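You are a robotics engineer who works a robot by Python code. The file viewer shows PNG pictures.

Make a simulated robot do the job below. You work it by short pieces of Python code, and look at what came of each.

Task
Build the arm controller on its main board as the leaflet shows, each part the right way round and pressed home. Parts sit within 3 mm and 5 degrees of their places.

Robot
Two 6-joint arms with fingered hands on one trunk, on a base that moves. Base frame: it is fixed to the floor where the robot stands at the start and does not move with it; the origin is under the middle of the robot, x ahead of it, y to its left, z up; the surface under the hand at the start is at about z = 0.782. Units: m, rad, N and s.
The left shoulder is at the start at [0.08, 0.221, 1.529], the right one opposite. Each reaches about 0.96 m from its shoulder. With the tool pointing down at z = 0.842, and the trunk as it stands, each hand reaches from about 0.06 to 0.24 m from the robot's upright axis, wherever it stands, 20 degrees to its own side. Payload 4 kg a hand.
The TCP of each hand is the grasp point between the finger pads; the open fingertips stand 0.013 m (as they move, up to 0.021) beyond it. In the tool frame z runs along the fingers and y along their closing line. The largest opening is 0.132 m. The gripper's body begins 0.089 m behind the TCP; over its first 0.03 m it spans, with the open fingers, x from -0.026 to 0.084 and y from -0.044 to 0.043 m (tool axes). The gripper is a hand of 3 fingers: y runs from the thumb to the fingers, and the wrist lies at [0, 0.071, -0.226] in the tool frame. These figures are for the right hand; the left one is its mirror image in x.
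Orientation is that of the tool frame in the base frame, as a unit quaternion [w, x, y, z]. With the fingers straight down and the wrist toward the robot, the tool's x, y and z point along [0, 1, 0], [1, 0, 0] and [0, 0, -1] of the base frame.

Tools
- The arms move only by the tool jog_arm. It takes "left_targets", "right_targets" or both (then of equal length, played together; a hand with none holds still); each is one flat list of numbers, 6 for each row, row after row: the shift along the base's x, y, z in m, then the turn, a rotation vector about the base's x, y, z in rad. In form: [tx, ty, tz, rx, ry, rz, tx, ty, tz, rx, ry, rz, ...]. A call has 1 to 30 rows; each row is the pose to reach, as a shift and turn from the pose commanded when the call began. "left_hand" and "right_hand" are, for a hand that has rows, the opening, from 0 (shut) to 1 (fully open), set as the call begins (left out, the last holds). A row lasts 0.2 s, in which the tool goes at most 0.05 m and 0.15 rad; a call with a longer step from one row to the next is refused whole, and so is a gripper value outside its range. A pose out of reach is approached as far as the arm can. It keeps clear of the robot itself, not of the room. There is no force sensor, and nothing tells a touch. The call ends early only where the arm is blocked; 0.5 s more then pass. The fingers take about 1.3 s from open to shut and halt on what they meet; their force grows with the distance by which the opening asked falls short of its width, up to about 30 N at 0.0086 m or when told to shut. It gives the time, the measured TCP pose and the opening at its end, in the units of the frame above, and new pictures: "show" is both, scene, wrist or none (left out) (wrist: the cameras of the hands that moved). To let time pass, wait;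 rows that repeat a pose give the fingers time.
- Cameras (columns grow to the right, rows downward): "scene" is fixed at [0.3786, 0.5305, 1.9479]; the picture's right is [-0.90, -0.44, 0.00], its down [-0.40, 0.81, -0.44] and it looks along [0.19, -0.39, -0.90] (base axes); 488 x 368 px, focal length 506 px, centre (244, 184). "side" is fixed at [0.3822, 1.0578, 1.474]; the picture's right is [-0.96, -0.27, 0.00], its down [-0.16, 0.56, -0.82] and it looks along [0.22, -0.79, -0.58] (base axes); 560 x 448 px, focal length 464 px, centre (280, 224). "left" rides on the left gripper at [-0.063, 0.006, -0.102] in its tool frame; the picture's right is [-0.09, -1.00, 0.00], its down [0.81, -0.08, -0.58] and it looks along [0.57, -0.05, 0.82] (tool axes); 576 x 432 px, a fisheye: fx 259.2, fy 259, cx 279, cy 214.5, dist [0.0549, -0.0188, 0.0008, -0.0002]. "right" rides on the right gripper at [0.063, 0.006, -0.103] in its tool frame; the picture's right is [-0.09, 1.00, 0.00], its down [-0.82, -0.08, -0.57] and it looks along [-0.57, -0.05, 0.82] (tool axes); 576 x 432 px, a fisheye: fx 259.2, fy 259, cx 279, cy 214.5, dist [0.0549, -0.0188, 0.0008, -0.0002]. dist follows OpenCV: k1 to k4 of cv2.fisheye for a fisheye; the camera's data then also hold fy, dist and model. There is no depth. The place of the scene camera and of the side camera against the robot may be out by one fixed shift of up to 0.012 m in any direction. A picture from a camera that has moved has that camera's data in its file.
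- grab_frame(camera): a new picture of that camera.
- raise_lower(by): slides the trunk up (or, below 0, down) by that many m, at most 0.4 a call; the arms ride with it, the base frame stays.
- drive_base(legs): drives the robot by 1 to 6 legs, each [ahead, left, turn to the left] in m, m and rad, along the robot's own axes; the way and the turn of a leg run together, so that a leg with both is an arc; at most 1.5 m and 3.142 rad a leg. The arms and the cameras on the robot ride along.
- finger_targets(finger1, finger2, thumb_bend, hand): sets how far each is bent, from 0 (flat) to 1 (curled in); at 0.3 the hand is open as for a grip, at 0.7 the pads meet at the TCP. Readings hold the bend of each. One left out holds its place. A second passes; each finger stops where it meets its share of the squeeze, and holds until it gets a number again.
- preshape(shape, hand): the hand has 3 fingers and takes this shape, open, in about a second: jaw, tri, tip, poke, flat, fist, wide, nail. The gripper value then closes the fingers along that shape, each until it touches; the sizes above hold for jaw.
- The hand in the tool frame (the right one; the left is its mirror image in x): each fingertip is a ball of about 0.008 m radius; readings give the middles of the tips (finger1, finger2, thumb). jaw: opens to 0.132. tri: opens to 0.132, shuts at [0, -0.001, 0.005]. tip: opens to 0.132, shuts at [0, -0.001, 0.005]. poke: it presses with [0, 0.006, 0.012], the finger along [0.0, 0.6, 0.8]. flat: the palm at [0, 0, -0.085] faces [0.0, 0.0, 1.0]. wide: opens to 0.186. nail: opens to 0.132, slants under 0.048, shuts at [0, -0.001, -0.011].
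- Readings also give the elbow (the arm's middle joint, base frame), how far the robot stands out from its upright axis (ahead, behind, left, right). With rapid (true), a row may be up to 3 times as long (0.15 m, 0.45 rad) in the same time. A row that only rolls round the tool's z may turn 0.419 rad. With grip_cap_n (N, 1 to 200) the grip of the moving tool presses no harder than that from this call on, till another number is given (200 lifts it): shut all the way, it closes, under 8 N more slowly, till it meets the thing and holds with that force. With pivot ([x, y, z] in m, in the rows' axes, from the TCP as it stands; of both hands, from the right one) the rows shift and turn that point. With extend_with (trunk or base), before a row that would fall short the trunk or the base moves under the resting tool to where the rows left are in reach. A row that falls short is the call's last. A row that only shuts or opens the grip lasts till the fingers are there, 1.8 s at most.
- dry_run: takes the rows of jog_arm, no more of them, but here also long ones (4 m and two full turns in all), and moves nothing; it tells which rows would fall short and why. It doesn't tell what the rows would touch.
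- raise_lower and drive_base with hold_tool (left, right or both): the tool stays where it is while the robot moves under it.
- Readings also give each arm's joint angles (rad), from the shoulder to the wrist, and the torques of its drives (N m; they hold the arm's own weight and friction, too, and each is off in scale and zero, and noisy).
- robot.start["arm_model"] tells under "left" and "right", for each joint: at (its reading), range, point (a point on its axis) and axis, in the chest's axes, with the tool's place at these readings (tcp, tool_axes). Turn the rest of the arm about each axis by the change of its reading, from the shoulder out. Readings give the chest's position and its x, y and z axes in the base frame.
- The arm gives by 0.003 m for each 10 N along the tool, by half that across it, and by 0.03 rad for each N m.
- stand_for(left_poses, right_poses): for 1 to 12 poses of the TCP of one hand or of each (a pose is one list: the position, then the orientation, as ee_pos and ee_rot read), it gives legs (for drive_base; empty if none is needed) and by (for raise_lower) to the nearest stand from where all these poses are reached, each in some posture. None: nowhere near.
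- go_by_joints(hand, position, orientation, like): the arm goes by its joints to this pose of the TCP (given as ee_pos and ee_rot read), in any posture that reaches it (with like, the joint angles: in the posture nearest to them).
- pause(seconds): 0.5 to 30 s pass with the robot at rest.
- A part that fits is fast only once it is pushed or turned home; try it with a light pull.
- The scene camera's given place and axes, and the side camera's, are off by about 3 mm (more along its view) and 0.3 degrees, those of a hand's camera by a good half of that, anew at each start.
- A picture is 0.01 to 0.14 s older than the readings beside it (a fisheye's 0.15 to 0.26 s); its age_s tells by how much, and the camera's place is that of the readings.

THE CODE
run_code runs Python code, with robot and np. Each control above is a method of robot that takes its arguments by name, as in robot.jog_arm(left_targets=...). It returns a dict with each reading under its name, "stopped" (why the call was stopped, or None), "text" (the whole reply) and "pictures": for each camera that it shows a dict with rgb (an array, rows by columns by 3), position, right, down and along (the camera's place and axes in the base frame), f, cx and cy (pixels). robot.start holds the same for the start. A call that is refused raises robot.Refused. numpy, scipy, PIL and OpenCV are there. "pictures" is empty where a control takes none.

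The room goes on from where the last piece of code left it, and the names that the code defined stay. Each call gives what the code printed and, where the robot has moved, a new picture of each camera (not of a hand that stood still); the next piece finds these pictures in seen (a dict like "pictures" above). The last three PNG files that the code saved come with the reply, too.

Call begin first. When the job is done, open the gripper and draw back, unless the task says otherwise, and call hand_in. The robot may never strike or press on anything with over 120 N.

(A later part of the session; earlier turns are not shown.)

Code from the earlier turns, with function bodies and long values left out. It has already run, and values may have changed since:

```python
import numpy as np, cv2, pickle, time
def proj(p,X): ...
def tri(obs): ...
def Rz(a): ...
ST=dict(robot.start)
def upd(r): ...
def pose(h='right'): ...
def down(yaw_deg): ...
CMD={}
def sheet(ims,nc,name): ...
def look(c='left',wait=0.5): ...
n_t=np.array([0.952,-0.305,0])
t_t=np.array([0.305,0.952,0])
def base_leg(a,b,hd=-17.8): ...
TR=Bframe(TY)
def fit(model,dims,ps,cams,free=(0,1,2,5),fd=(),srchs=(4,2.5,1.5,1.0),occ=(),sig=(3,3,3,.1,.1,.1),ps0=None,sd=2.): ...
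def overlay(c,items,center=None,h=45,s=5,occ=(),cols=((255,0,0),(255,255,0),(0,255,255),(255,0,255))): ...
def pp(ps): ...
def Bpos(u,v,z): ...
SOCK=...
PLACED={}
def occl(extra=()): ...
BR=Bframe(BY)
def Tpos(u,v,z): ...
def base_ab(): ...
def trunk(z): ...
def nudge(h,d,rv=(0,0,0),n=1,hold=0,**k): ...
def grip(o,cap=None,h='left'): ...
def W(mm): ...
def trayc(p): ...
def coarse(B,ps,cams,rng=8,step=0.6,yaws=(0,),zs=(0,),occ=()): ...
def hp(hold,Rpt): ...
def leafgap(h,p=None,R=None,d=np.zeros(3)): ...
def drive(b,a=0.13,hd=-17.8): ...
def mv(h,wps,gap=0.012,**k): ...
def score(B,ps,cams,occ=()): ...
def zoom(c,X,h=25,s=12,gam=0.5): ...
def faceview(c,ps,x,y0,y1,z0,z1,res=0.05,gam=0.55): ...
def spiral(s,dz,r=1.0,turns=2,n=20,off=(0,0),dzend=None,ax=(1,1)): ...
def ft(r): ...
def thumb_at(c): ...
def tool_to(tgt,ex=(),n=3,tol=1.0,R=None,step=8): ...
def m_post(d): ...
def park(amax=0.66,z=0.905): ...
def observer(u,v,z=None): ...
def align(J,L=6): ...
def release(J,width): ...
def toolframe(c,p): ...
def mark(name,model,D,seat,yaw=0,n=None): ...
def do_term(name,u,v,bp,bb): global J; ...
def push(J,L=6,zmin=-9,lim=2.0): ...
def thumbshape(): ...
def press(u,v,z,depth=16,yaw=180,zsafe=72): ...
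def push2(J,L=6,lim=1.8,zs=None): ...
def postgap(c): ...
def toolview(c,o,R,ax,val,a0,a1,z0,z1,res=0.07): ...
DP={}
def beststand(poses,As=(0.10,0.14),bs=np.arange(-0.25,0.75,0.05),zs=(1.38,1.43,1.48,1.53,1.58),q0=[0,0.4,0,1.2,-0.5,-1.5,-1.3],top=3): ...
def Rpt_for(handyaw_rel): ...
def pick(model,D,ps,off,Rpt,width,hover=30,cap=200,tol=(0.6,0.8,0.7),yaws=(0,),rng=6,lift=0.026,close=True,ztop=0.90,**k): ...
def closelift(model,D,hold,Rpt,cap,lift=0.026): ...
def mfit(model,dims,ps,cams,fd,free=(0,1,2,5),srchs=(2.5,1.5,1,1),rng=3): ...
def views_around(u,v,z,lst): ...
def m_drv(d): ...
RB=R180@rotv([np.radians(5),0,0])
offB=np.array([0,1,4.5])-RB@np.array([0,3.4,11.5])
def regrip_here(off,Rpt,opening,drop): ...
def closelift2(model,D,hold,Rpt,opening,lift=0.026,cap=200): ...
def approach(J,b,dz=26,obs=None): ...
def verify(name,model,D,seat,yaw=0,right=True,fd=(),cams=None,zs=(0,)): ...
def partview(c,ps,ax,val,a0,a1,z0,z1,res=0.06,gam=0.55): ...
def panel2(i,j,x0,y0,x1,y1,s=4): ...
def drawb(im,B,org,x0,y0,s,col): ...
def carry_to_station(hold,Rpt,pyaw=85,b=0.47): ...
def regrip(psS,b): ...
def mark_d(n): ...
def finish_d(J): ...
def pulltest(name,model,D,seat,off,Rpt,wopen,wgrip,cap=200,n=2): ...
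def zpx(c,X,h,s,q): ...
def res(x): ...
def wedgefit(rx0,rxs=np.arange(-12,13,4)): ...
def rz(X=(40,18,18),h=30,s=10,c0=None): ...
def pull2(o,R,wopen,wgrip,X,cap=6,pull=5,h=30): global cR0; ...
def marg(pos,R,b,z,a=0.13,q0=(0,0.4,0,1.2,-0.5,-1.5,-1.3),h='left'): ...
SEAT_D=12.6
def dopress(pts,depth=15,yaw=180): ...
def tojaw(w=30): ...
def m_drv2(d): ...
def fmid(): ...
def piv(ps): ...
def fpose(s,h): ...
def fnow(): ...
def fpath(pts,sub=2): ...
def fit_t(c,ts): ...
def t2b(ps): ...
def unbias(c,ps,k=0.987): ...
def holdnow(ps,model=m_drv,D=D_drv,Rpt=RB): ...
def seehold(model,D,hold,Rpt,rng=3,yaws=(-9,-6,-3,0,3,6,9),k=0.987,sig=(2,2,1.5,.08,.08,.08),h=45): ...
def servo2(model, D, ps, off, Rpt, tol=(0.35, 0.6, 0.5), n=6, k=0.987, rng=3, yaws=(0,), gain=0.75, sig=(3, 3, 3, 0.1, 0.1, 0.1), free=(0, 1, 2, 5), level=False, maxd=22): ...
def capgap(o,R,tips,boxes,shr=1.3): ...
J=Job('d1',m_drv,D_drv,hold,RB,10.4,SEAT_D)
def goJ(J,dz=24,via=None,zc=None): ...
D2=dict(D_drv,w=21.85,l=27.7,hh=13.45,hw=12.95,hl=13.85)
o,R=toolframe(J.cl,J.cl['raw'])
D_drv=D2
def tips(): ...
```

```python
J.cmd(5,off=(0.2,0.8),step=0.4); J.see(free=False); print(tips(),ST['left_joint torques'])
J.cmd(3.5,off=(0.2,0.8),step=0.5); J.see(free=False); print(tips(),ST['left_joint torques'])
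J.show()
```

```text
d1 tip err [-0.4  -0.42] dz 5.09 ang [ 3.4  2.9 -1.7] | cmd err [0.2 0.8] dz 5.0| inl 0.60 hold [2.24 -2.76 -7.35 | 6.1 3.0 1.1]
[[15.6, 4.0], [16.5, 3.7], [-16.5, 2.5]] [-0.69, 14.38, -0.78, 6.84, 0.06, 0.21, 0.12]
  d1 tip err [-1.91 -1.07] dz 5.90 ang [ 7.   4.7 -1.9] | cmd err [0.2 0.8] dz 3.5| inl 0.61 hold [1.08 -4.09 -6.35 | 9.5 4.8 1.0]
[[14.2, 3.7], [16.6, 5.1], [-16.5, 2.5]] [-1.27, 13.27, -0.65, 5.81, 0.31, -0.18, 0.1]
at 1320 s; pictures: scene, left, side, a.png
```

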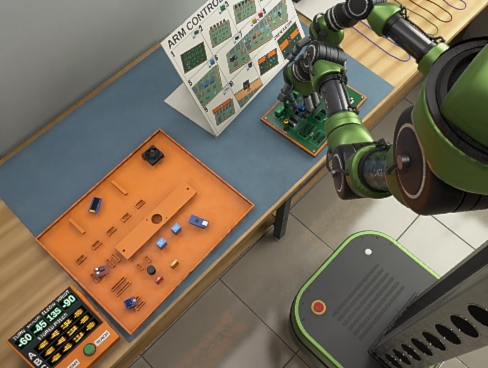

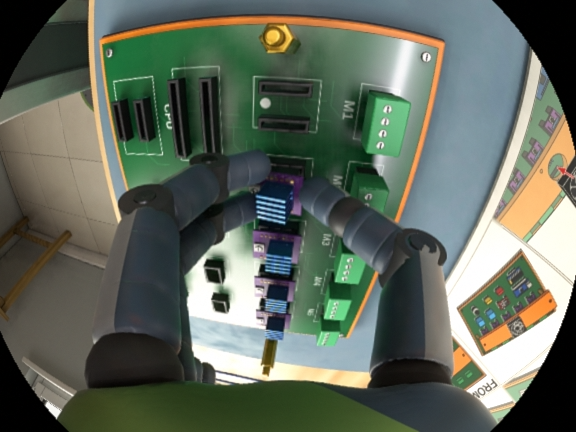

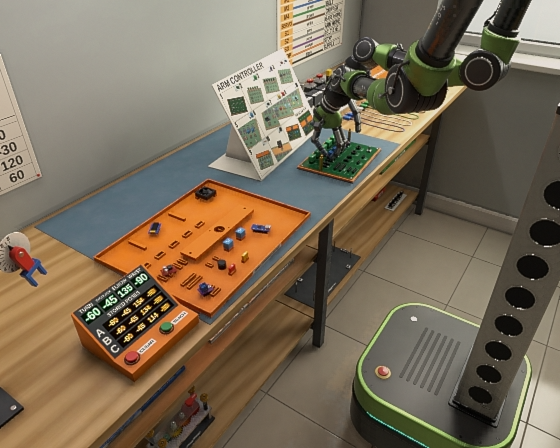

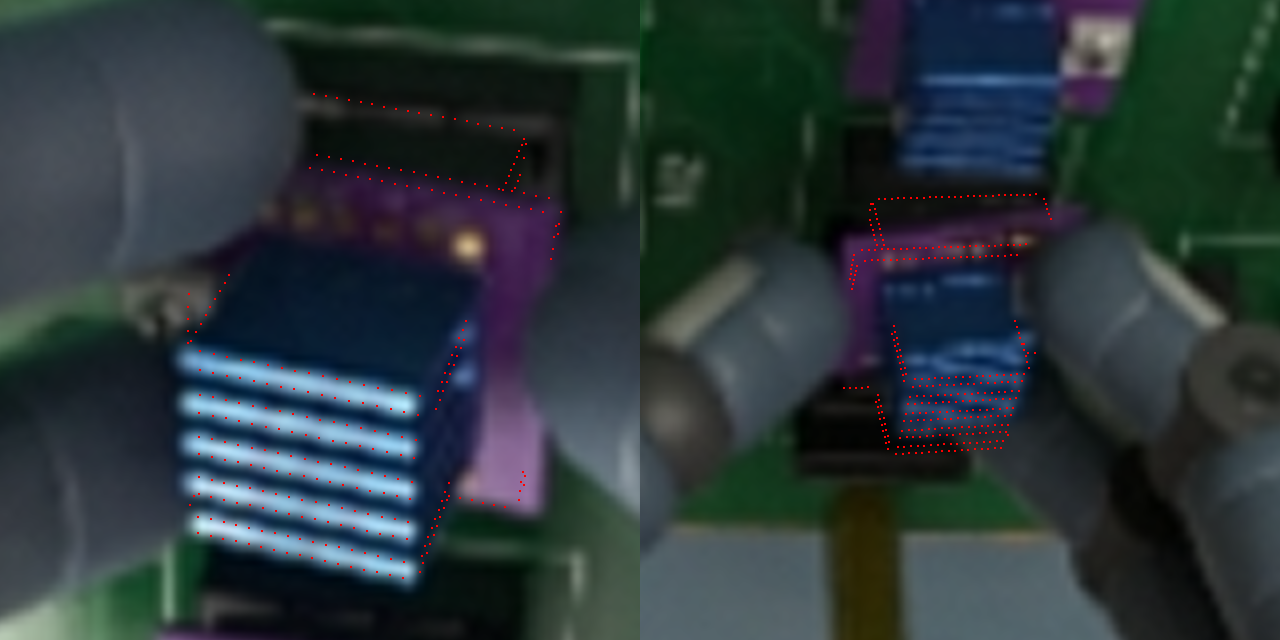

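```python
nudge('left',BR@np.array([0,-1.0,1.5])/1000,n=2)
grip(W(33),7); upd(robot.pause(seconds=1.0)); print(tips())
ps,cams=verify('d1',m_drv,D_drv,SEAT_D,zs=(0,2,4))
sheet([overlay(c,[(m_drv(D_drv),ps)],h=40,s=8) for c in cams],2,'a.png')
```

```text
[[25.4, 4.6], [24.0, 4.5], [-27.5, 5.5]]
VERIFY d1 off [0.42 -0.08 0.29 | 1.0 -2.0 0.3] {'n': 693, 'inl': 0.73, 'med': 0.24} sc 0.63
at 1324 s; pictures: scene, left, side, a.png
```

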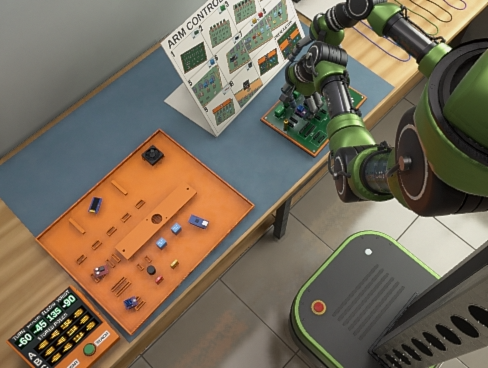

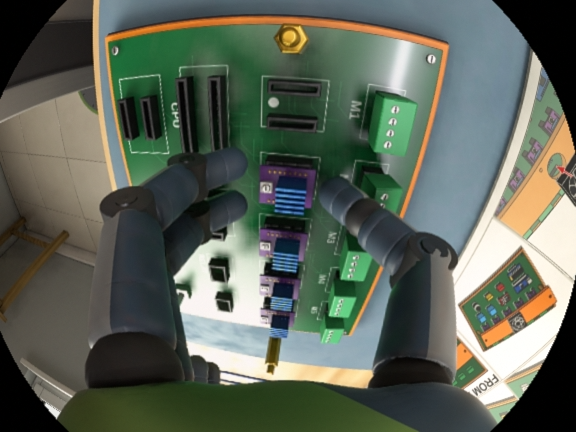

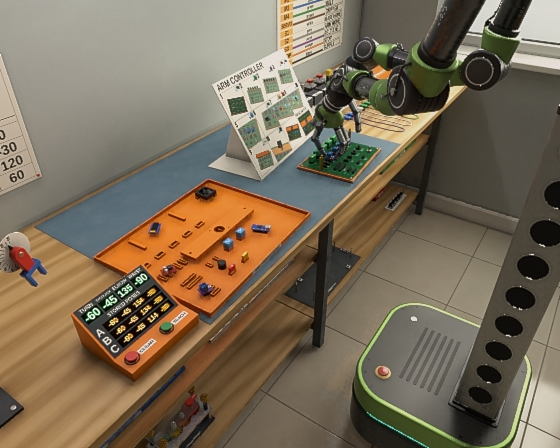

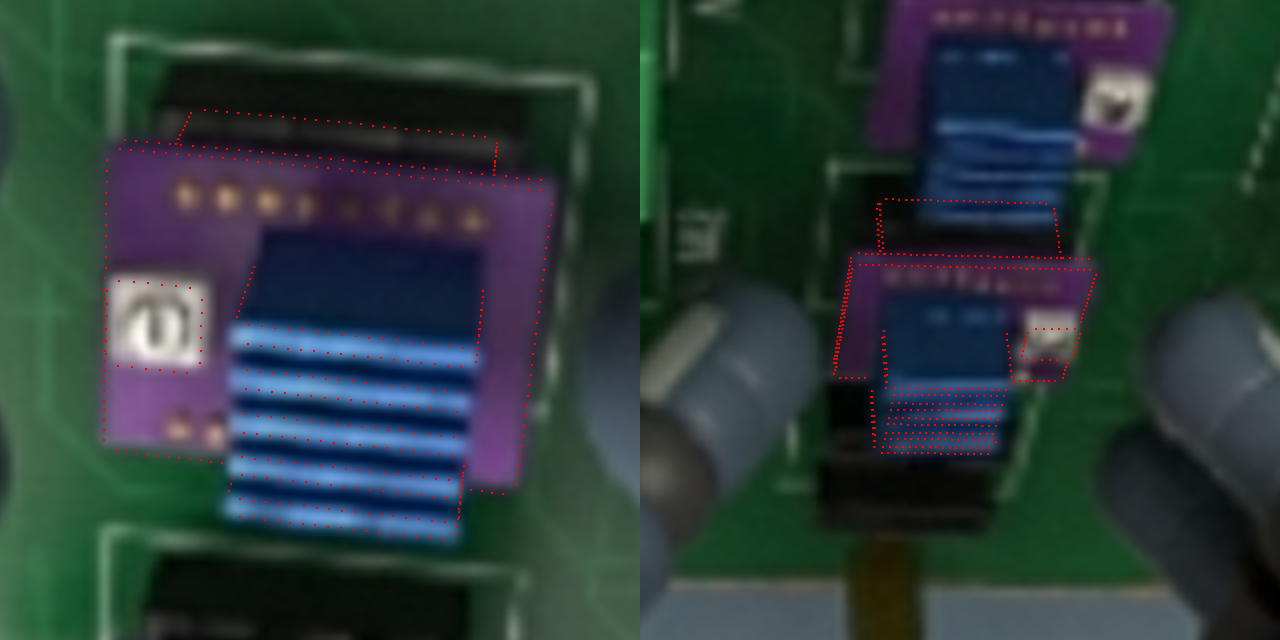

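```python
nudge('left',BR@np.array([0,-1.5,8])/1000,n=3); nudge('left',[0,0,0.03],n=4); grip(W(33),200)
mark_d('d1')
dopress([(-40,21,26)])
ps,cams=verify('d1',m_drv,D_drv,SEAT_D); verify('d2',m_drv,D_drv,SEAT_D,cams=cams)
tojaw()
ps=np.array(DP['D'],float)
R=TR@Rz(ps[5])@RB.T; tcp=Tpos(*ps[:3])-R@offB/1000
for b in(0.2,0.3,0.4):
    print(b,[(z,marg(tcp,R,b,z)[0],marg(tcp*[1,1,0]+[0,0,.9],R,b,z)[0]) for z in(1.46,1.5,1.54)])
```

```text
press -40 21 dtorque [-11.2 -11.2] thumb [ -0.1 -28.9   4.9]
VERIFY d1 off [-0.01 -0.08 0.22 | 0.4 -0.3 0.1] {'n': 707, 'inl': 0.68, 'med': 0.25} sc 0.61 
VERIFY d2 off [0.02 0.11 0.46 | 0.4 -1.4 -0.9] {'n': 370, 'inl': 0.6, 'med': 0.24} sc 0.44 
0.2 [(1.46, 0.81, 0.61), (1.5, 0.87, 0.72), (1.54, 0.95, 0.8)]
0.3 [(1.46, 0.71, 0.48), (1.5, 0.81, 0.58), (1.54, 0.91, 0.68)]
0.4 [(1.46, 0.55, 0.33), (1.5, 0.65, 0.43), (1.54, 0.75, 0.53)]
at 1349 s; pictures: scene, left, side
```

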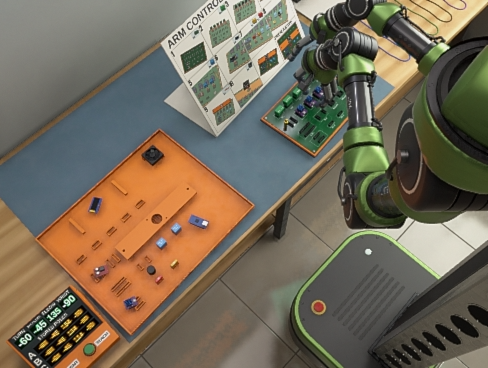

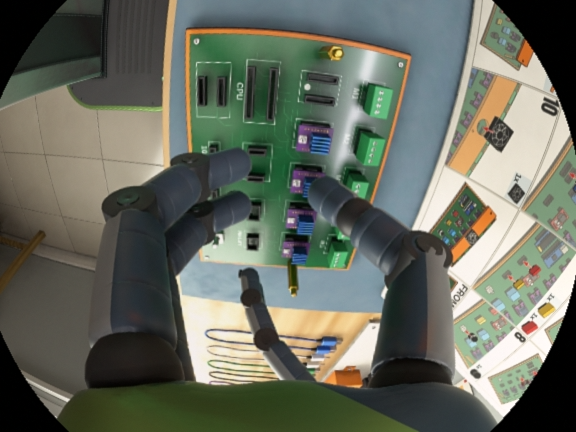

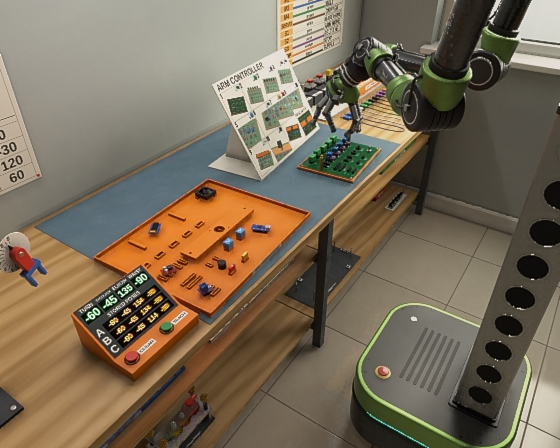

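```python
print(Tpos(-162,-116,0)@t_t,Tpos(-210,-116,0)@t_t)
park(); drive(0.27); trunk(1.5)
cs=[]
for yaw in(-165,-127,-90):
    R=down(yaw); mv('left',[(Tpos(-160,-116,105)+R@[-0.05,0,0],R)]); cs.append(trayc(look()))
sheet([zoom(c,np.array([-162,-116,10.]),40,7,0.7) for c in cs],3,'a.png')
```

```text
0.6072486140902263 0.6551950411058333
base [  0.135   0.267 -17.934] None
at 1363 s; pictures: scene, right, left, side, a.png
```

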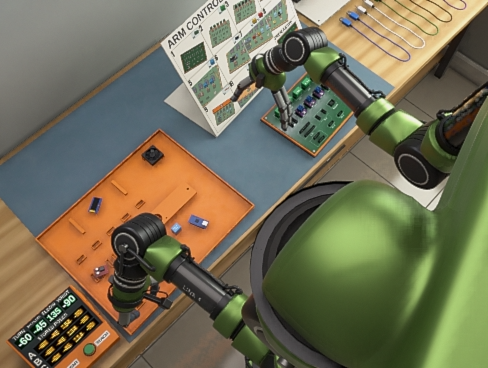

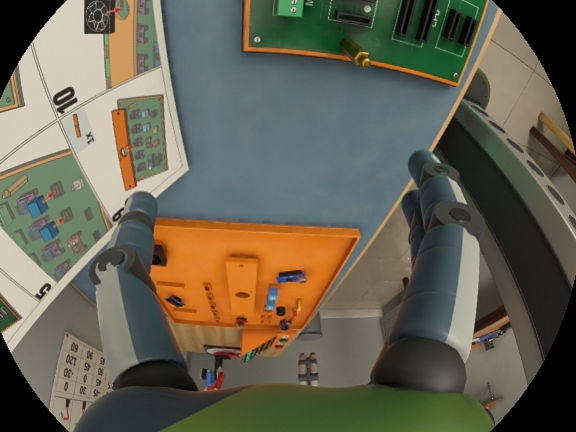

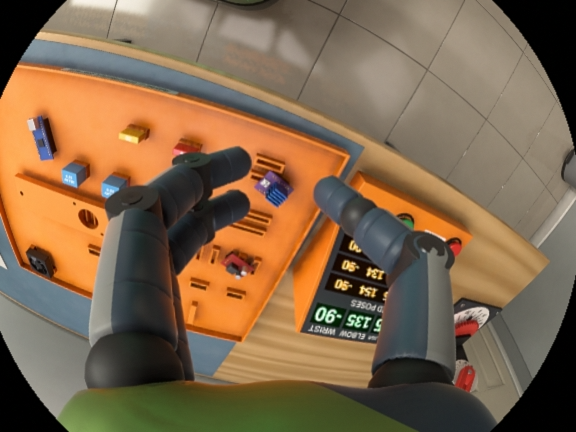

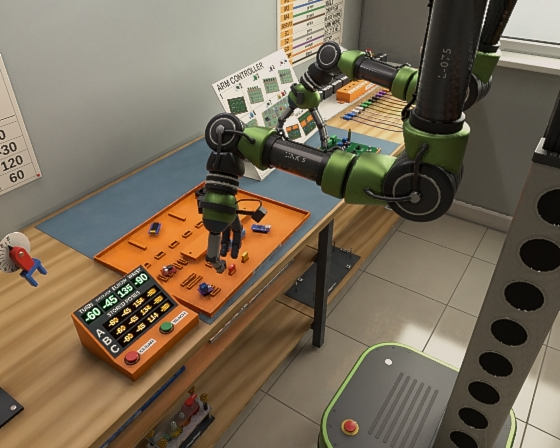

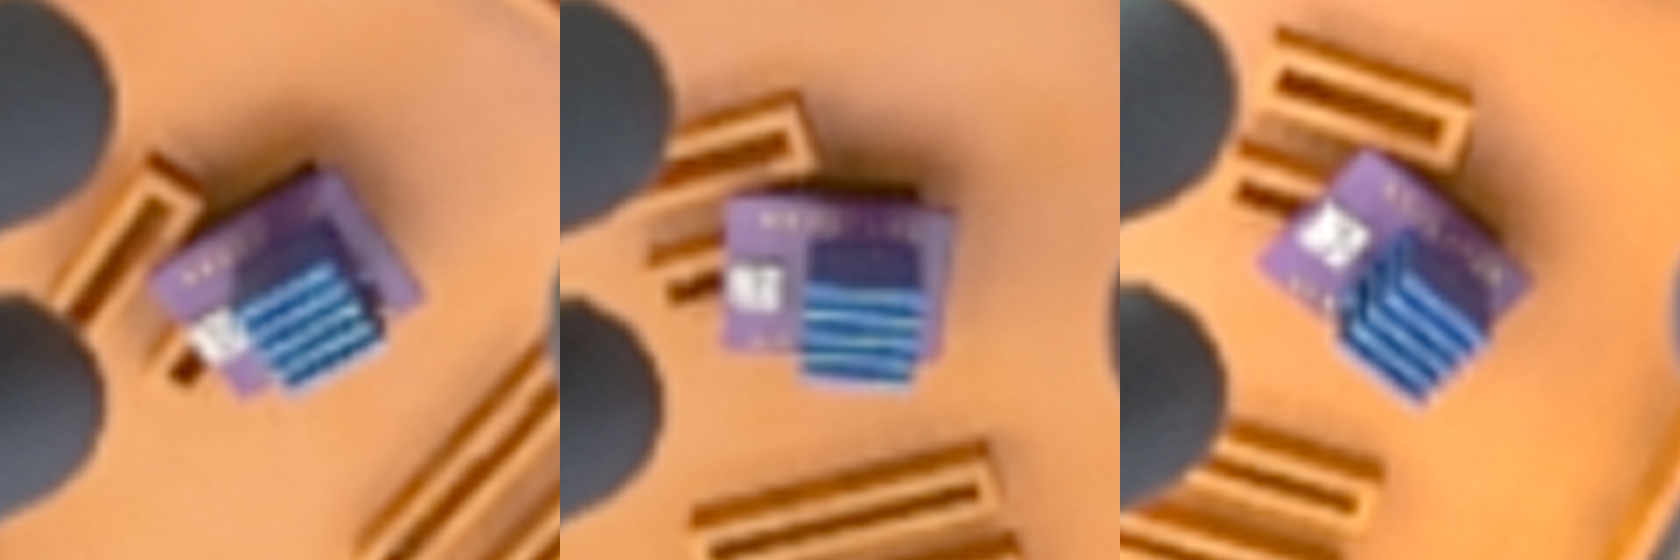

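```python
B=m_drv(D_drv); qs=[]
for c in cs:
    best=None
    for rx,ry in((0,0),(.12,0),(-.12,0),(0,.12),(0,-.12)):
        p=coarse(B,[-162,-116,9.5,rx,ry,np.radians(68.6)],[c],5,0.5,yaws=(-3,0,3)); q,_,inf=fit(m_drv,D_drv,p,[c],free=(0,1,2,3,4,5),sig=(3,3,2,.15,.15,.1),srchs=(2,1.3,1,1)); s=score(B,q,[c])
        if best is None or s>best[0]: best=(s,q,inf)
    qs.append(best[1]); print(pp(best[1]),best[2],round(best[0],2))
print(tri([(c,proj(c,q[:3])) for c,q in zip(cs,qs)]))
sheet([overlay(c,[(B,q)],h=30,s=9) for c,q in zip(cs,qs)],3,'a.png')
```

```text
[-162.84 -115.26 12.88 | 0.8 -1.1 68.3] {'n': 366, 'inl': 0.77, 'med': 0.2} 0.73
[-161.40 -115.68 10.27 | 1.4 -1.0 69.1] {'n': 356, 'inl': 0.84, 'med': 0.21} 0.77
[-160.80 -117.37 11.74 | -0.3 -0.6 67.6] {'n': 364, 'inl': 0.75, 'med': 0.19} 0.7
(array([-161.1624, -114.7002,    8.4641]), [[-0.6, -0.8], [0.1, -0.0], [-0.6, 0.8]])
at 1363 s; pictures: a.png
```

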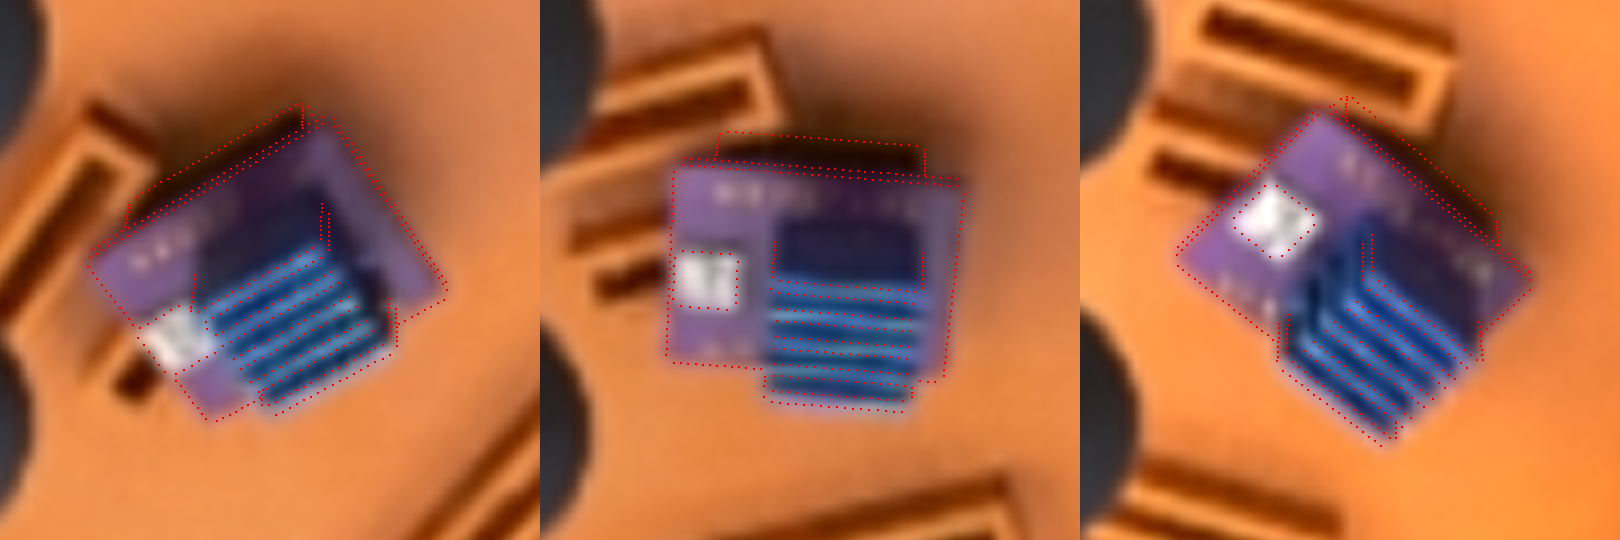

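```python
ps=np.array([-161.3,-115.3,9.5,0,0,np.radians(68.6)]); offD=np.array([-0.4,3.4,15.5])
R=TR@Rz(ps[5])@RB.T; tcp=Tpos(*ps[:3])-R@offD/1000
mv('left',[(tcp*[1,1,0]+[0,0,0.89],R),(tcp+[0,0,0.028],R)],hand=W(18.5),step=0.015)
hold,im0,ps=servo2(m_drv,D_drv,ps,offD+[0,0,16],RB,tol=(0.5,0.6,2),k=1,rng=4)
hold,im,ps=servo2(m_drv,D_drv,ps,offD,RB,k=1); print(hold[0],tips(),ST['left_joint torques'])
sheet([im0,im],2,'a.png')
```

```text
servo 1 [-162.82 -115.42 9.61 | 0.0 0.0 68.4] err [ 0.35 -0.02  1.08] [-0.1  0.1 -0.2] {'n': 291, 'inl': 0.8, 'med': 0.24}
servo 3 [-163.08 -117.67 10.02 | 0.0 0.0 67.9] err [-0.3   0.15  0.37] [-0.1 -0.2 -0.4] {'n': 246, 'inl': 0.9, 'med': 0.16}
[-0.7563  3.6072 15.8531] [[16.5, 4.7], [17.0, 6.5], [-17.7, 4.0]] [0.73, 8.53, -0.68, 7.13, -0.52, 0.16, -0.05]
at 1372 s; pictures: scene, left, side, a.png
```

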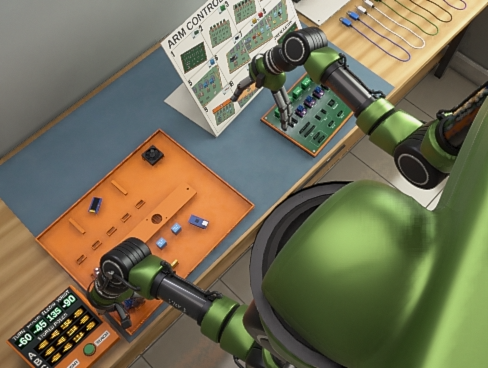

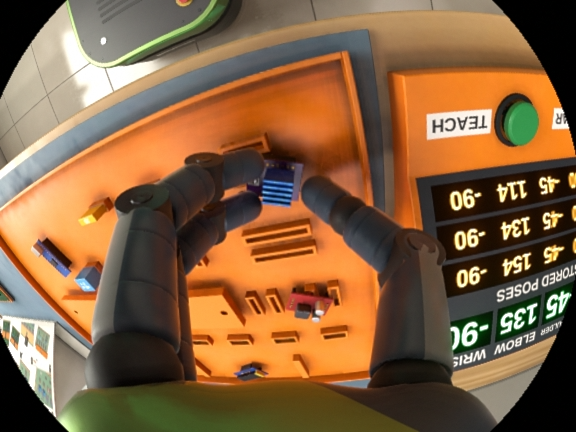

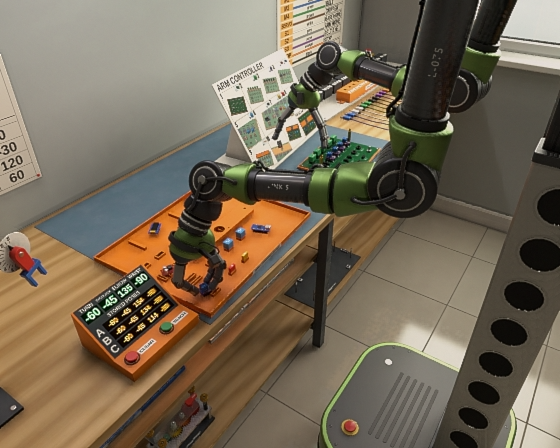

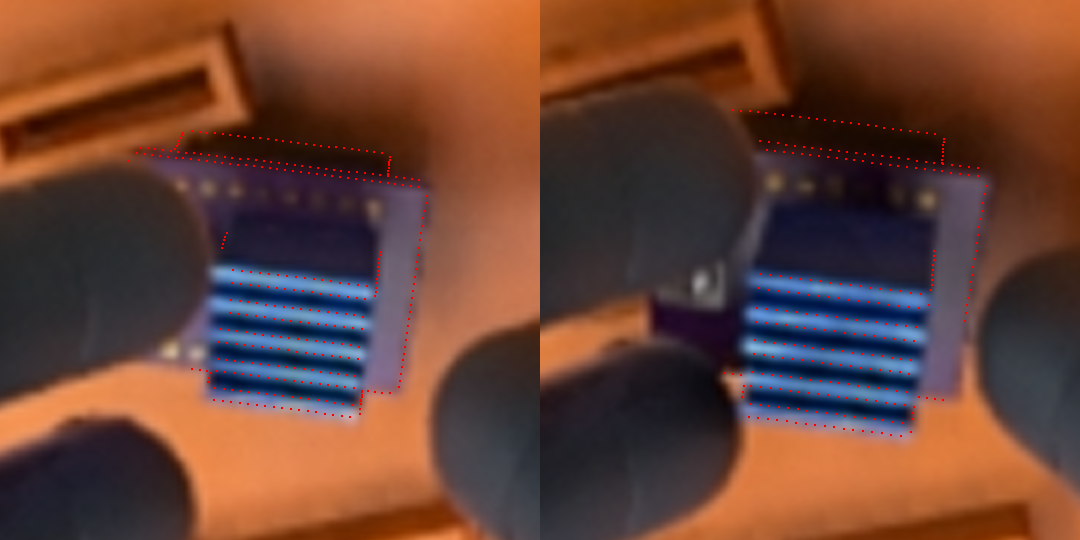

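```python
grip(W(8),8); upd(robot.pause(seconds=1.5)); print(ST['left_grip_width'],tips())
nudge('left',[0,0,0.010],n=5)
hold,im1,q,inf=seehold(m_drv,D_drv,hold,RB,k=1)
upd(robot.pause(seconds=3)); hold,im2,q,inf=seehold(m_drv,D_drv,hold,RB,k=1); sheet([im1,im2],2,'a.png'); print(hold[0])
```

```text
0.0107 [[11.5, 4.7], [12.0, 5.0], [-11.9, 3.2]]
held [-163.88 -117.11 19.94 | 0.5 0.3 73.0] [-0.58 -4.04 -14.56 | 0.3 0.3 4.6] {'n': 191, 'inl': 0.91, 'med': 0.18, 'sc': 0.81} 0.0107 [[-12.0, 11.5, 4.7], [12.2, 12.0, 5.0], [0.1, -11.9, 3.2]]
held [-164.01 -116.85 20.08 | 0.4 -0.7 75.4] [-0.48 -3.88 -14.42 | 0.1 -0.6 7.0] {'n': 206, 'inl': 0.9, 'med': 0.19, 'sc': 0.78} 0.0098 [[-12.6, 11.1, 3.9], [11.7, 11.4, 4.9], [0.1, -12.5, 3.9]]
[-0.4755  2.6119 14.7055]
at 1380 s; pictures: scene, left, side, a.png
```

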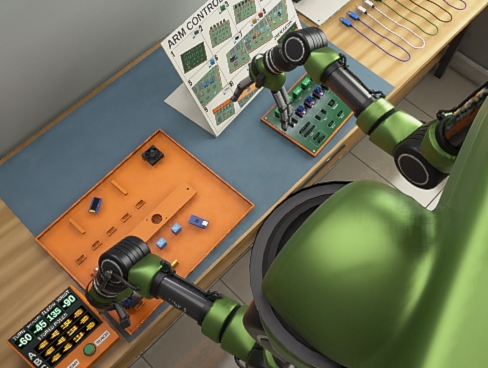

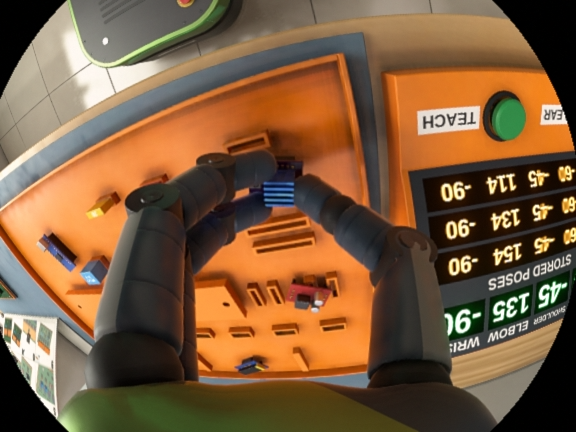

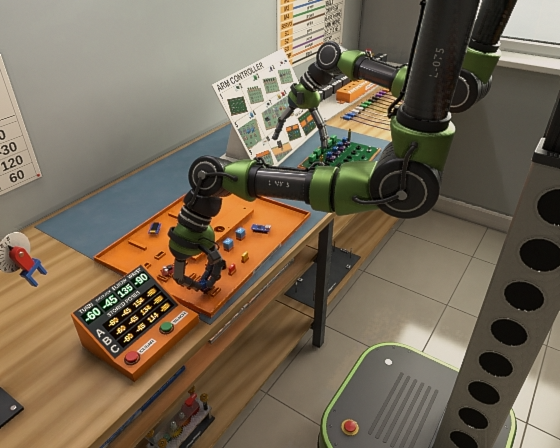

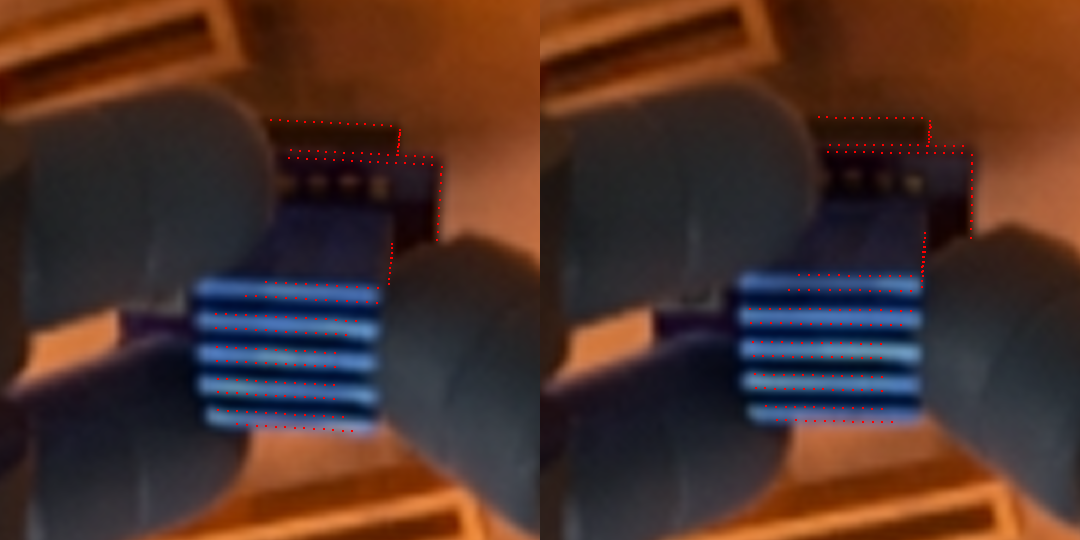

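```python
ims=[]
for i in range(3):
    upd(robot.pause(seconds=3)); hold,im,q,inf=seehold(m_drv,D_drv,hold,RB,k=1); ims.append(im)
sheet(ims,3,'a.png')
```

```text
held [-164.00 -116.80 20.03 | 0.1 -0.7 75.3] [-0.42 -3.89 -14.47 | -0.1 -0.6 6.9] {'n': 210, 'inl': 0.91, 'med': 0.18, 'sc': 0.78} 0.0099 [[-12.6, 11.1, 3.9], [12.5, 12.6, 5.1], [0.1, -12.5, 3.9]]
held [-164.01 -116.80 20.03 | 0.3 -0.7 75.4] [-0.42 -3.88 -14.47 | 0.0 -0.6 7.0] {'n': 208, 'inl': 0.91, 'med': 0.19, 'sc': 0.78} 0.0099 [[-12.6, 11.1, 3.9], [12.5, 12.6, 5.1], [0.1, -12.5, 3.9]]
held [-164.03 -117.38 20.27 | -1.3 0.4 74.3] [-0.97 -4.07 -14.23 | -1.6 0.5 5.9] {'n': 202, 'inl': 0.96, 'med': 0.12, 'sc': 0.85} 0.009 [[-12.5, 11.8, 4.7], [12.5, 12.6, 5.1], [0.1, -12.5, 3.9]]
at 1390 s; pictures: scene, side, a.png
```

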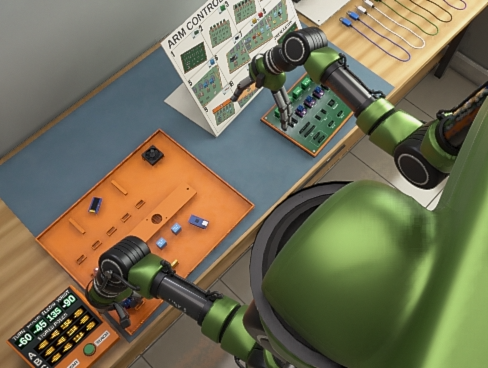

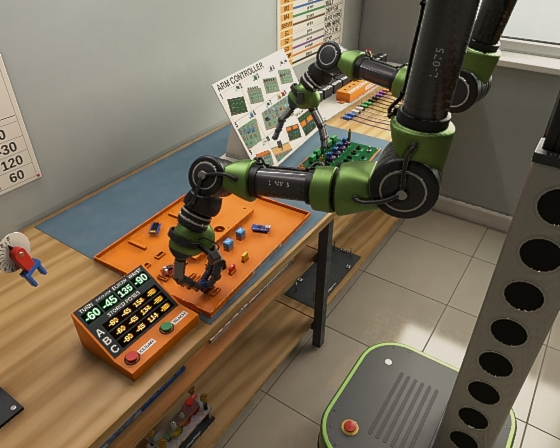

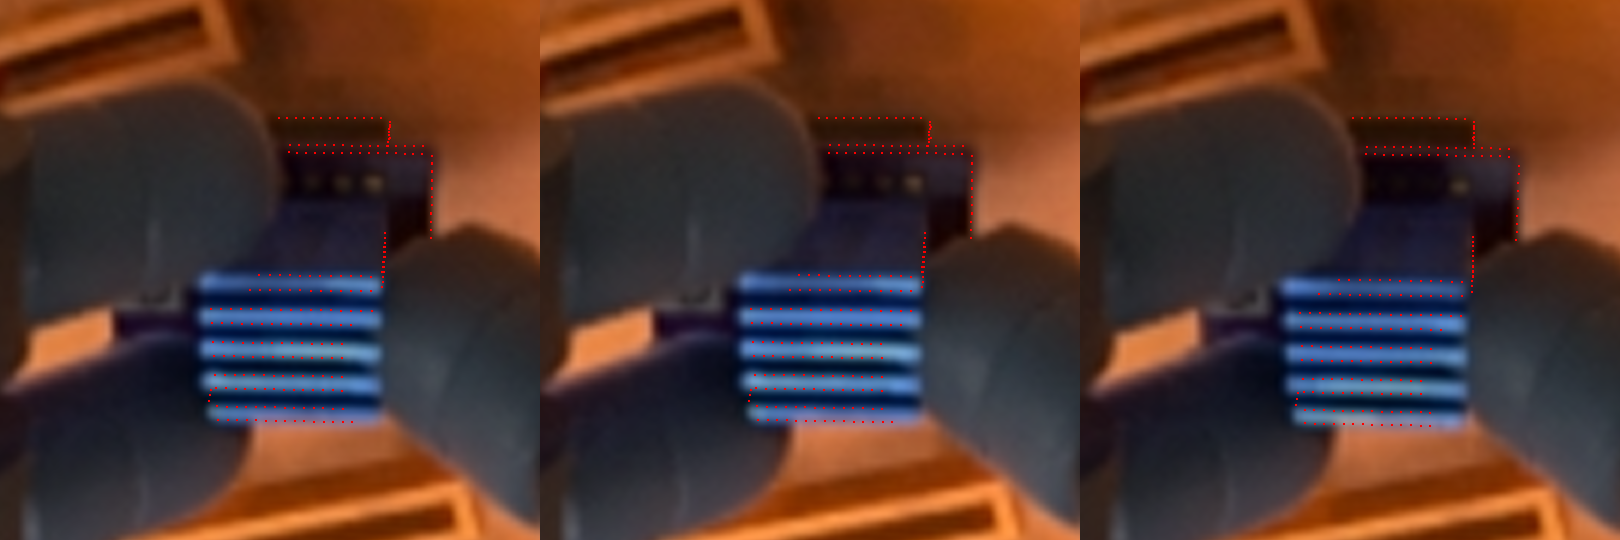

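```python
p,R=pose('left'); Rt=BR@hold[1].T
pm=Tpos(300,-100,62)
print(marg(pm,Rt,0.27,1.5),marg(pm,Rt,0.1,1.5),marg(Bpos(-80,22,25),Rt,0.1,1.5))
mv('left',[(p*[1,1,0]+[0,0,0.85],R)],step=0.01)
mv('left',[(Tpos(60,-125,65),Rz(np.radians(-25))@R),(pm,Rt)],step=0.02,astep=0.06)
hold,im,q,inf=seehold(m_drv,D_drv,hold,RB,k=1); sheet([im],1,'a.png')
```

```text
(0.79, array([-0.79,  0.3 ,  0.  ,  1.16, -0.49, -1.02, -2.22])) (0.4, array([-0.47,  0.  ,  0.  ,  1.53, -0.3 , -0.96, -2.61])) (0.8, array([-0.73,  0.37,  0.  ,  0.95, -0.51, -0.88, -2.2 ]))
held [298.44 -105.20 47.63 | 0.6 -1.0 2.5] [-1.18 -4.20 -13.17 | -0.9 -0.4 6.7] {'n': 215, 'inl': 0.95, 'med': 0.2, 'sc': 0.81} 0.0094 [[-12.5, 11.8, 4.7], [12.5, 12.6, 5.1], [0.2, -12.4, 4.2]]
at 1397 s; pictures: scene, left, side, a.png
```

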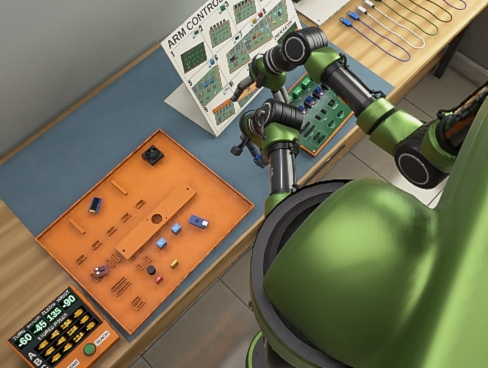

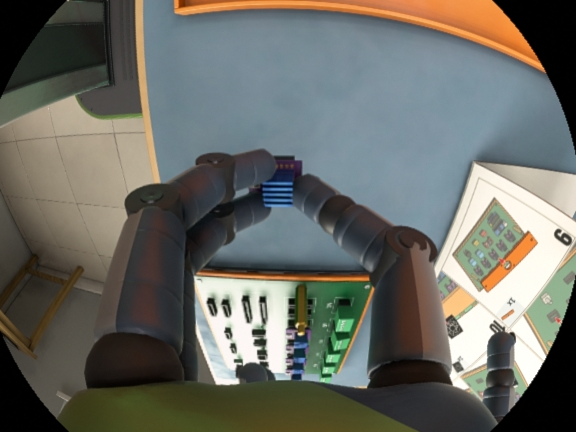

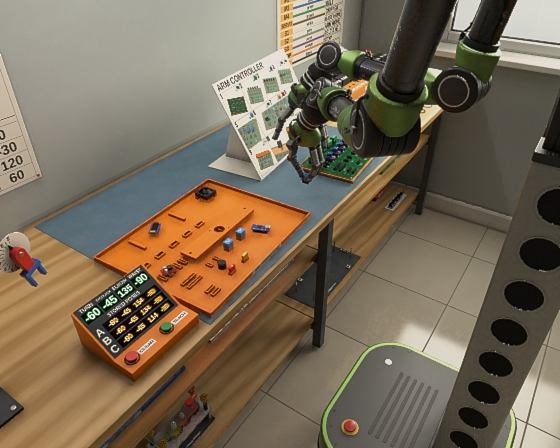

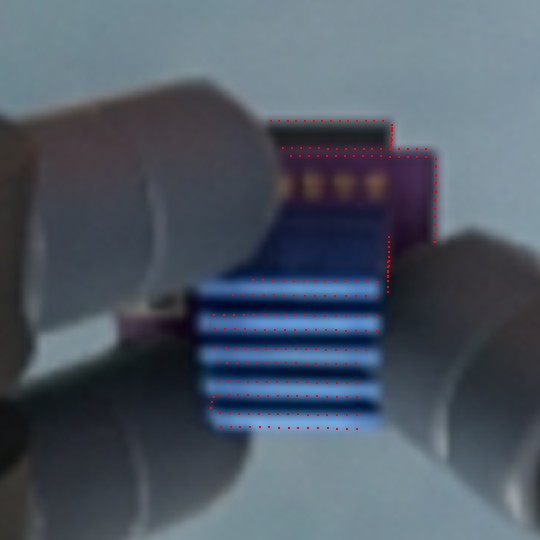

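```python
def drive2(b,a=0.13,hd=-17.8):
    assert pose('right')[0][2]>0.885
    a0,b0,_=base_ab()
    g=min(leafgap('right',d=((a-a0)*n_t+(b-b0)*t_t)*s) for s in np.linspace(0,1,12)); assert g>0.04,g
    p,R=pose('left'); q=np.array(ST['left_joint angles']); m,_=marg(p,R,b,ST['chest position'][2],q0=q); assert m>0.15,m
    r=upd(robot.drive_base(legs=[base_leg(a,b,hd)],hold_tool='left')); CMD.clear()
    print('base',np.round(base_ab(),3),r['stopped'],'tool moved',((pose('left')[0]-p)*1000).round(1)); assert not r['stopped']
drive2(0.1); observer(-80,62)
hold,im,q,inf=seehold(m_drv,D_drv,hold,RB,k=1); assert inf['sc']>0.6
J=Job('d0',m_drv,D_drv,hold,RB,10.4,SEAT_D)
R=hold[1].T; o=np.array([-80,18,SEAT_D])-R@hold[0]
print(capgap(o,R,ST['left_fingertips'],SOCK+occl()))
goJ(J,24,zc=Bpos(0,0,88)[2]); print(postgap(J.cl)); align(J); J.show()
```

```text
base [  0.126   0.097 -17.934] None tool moved [-0.3  0.4  0.1]
held [298.24 -105.55 47.96 | 1.4 -1.2 2.9] [-1.32 -4.22 -12.86 | -0.0 -0.6 7.1] {'n': 218, 'inl': 0.95, 'med': 0.15, 'sc': 0.81} 0.0094 [[-12.5, 11.8, 4.7], [12.5, 12.6, 5.1], [0.2, -12.4, 4.2]]
[5.  5.2 4.7]
  d0 tip err [ 0.52 -1.33] dz 22.95 ang [0.  0.6 2. ] | cmd err [ 0.52 -1.33] dz 23.0| inl 0.79 hold [-0.43 -4.16 -14.68 | -0.1 -0.1 9.0]
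5.8444628802925696
  d0 tip err [ 0.12 -0.05] dz 13.05 ang [-0.5  0.5  0.1] | cmd err [ 0.12 -0.05] dz 13.0| inl 0.79 hold [-0.52 -4.21 -14.85 | -0.5 0.3 8.8]
  d0 tip err [0.71 0.15] dz 9.26 ang [-0.6 -0.5  0.2] | cmd err [0.36 0.07] dz 9.4| inl 0.71 hold [-0.28 -4.14 -15.00 | -0.7 -0.7 8.9]
  d0 tip err [0.18 0.14] dz 10.39 ang [ 0.  -0.7 -0.2] | cmd err [0.06 0.05] dz 10.7| inl 0.78 hold [-0.36 -4.10 -14.90 | -0.3 -0.6 9.0]
at 1412 s; pictures: scene, right, left, side, a.png
```

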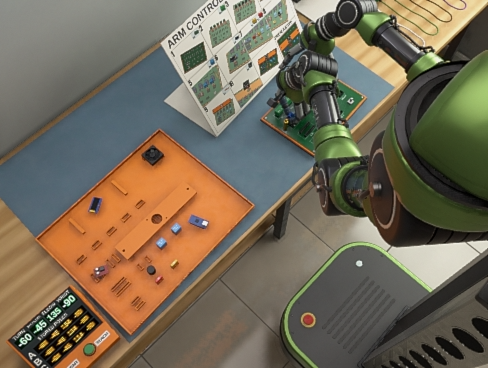

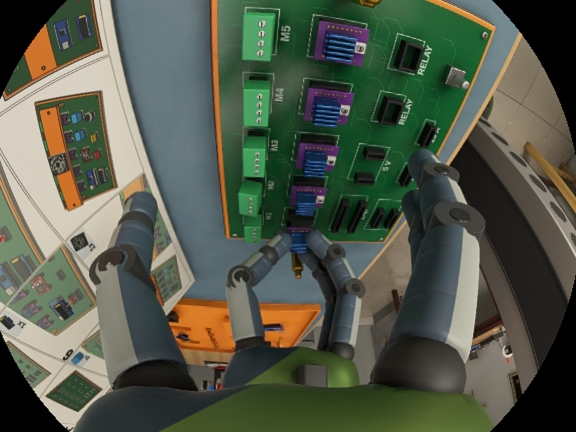

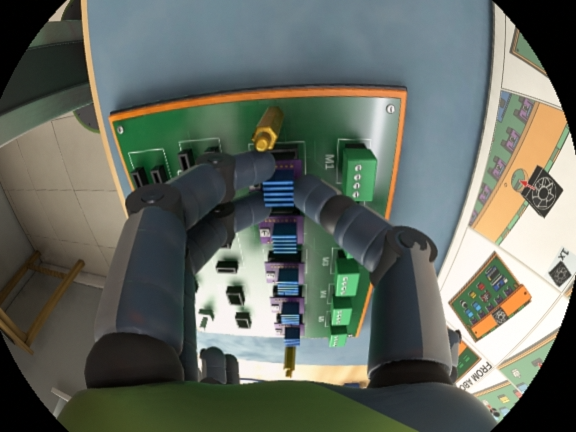

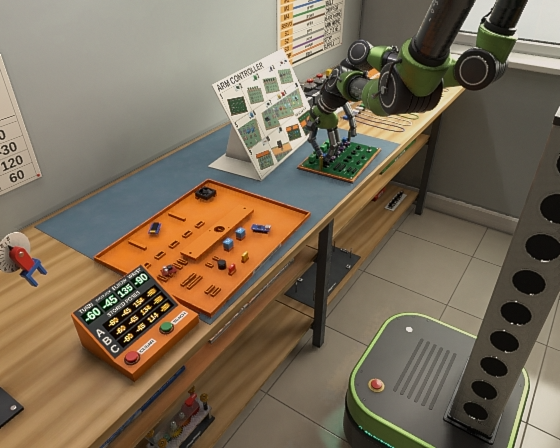

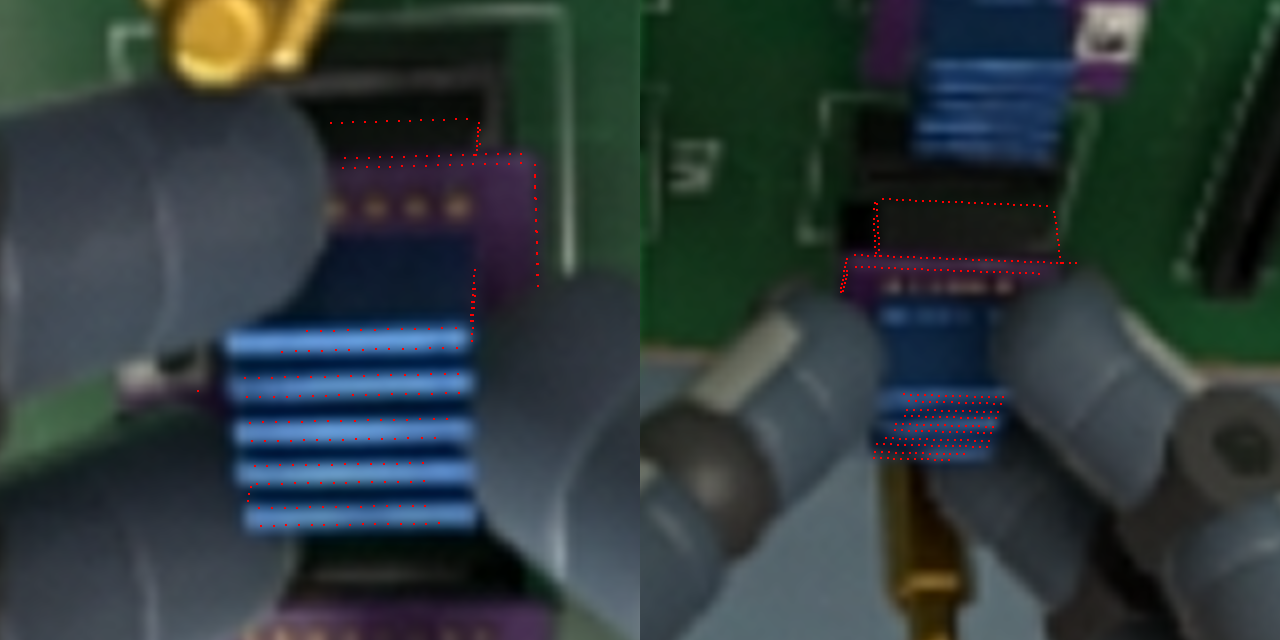

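```python
J.cmd(8.5,rot=0.3); J.see()
J.cmd(4.0,step=1.0); J.see(free=False); print(tips())
if np.abs(J.err).max()<1.0 and J.dz<5.0:
    J.cmd(0.8,step=1.0); J.see(free=False); print(tips())
J.show()
```

```text
d0 tip err [ 0.86 -0.15] dz 8.43 ang [ 0.5 -0.4 -0.2] | cmd err [ 0.26 -0.05] dz 8.5| inl 0.77 hold [-0.29 -3.98 -15.06 | -0.1 -0.6 9.1]
  d0 tip err [0.27 0.48] dz 4.05 ang [ 0.6 -0.7  0.2] | cmd err [0. 0.] dz 4.0| inl 0.76 hold [-0.16 -3.98 -15.05 | -0.1 -1.0 9.4]
[[11.8, 4.7], [12.6, 5.1], [-13.1, 4.2]]
  d0 tip err [0.3 0.3] dz 0.71 ang [ 0.3 -1.   0.2] | cmd err [0. 0.] dz 0.8| inl 0.73 hold [0.03 -3.93 -15.09 | -0.4 -1.3 9.4]
[[11.8, 4.7], [12.6, 5.1], [-13.1, 4.2]]
at 1416 s; pictures: scene, left, side, a.png
```

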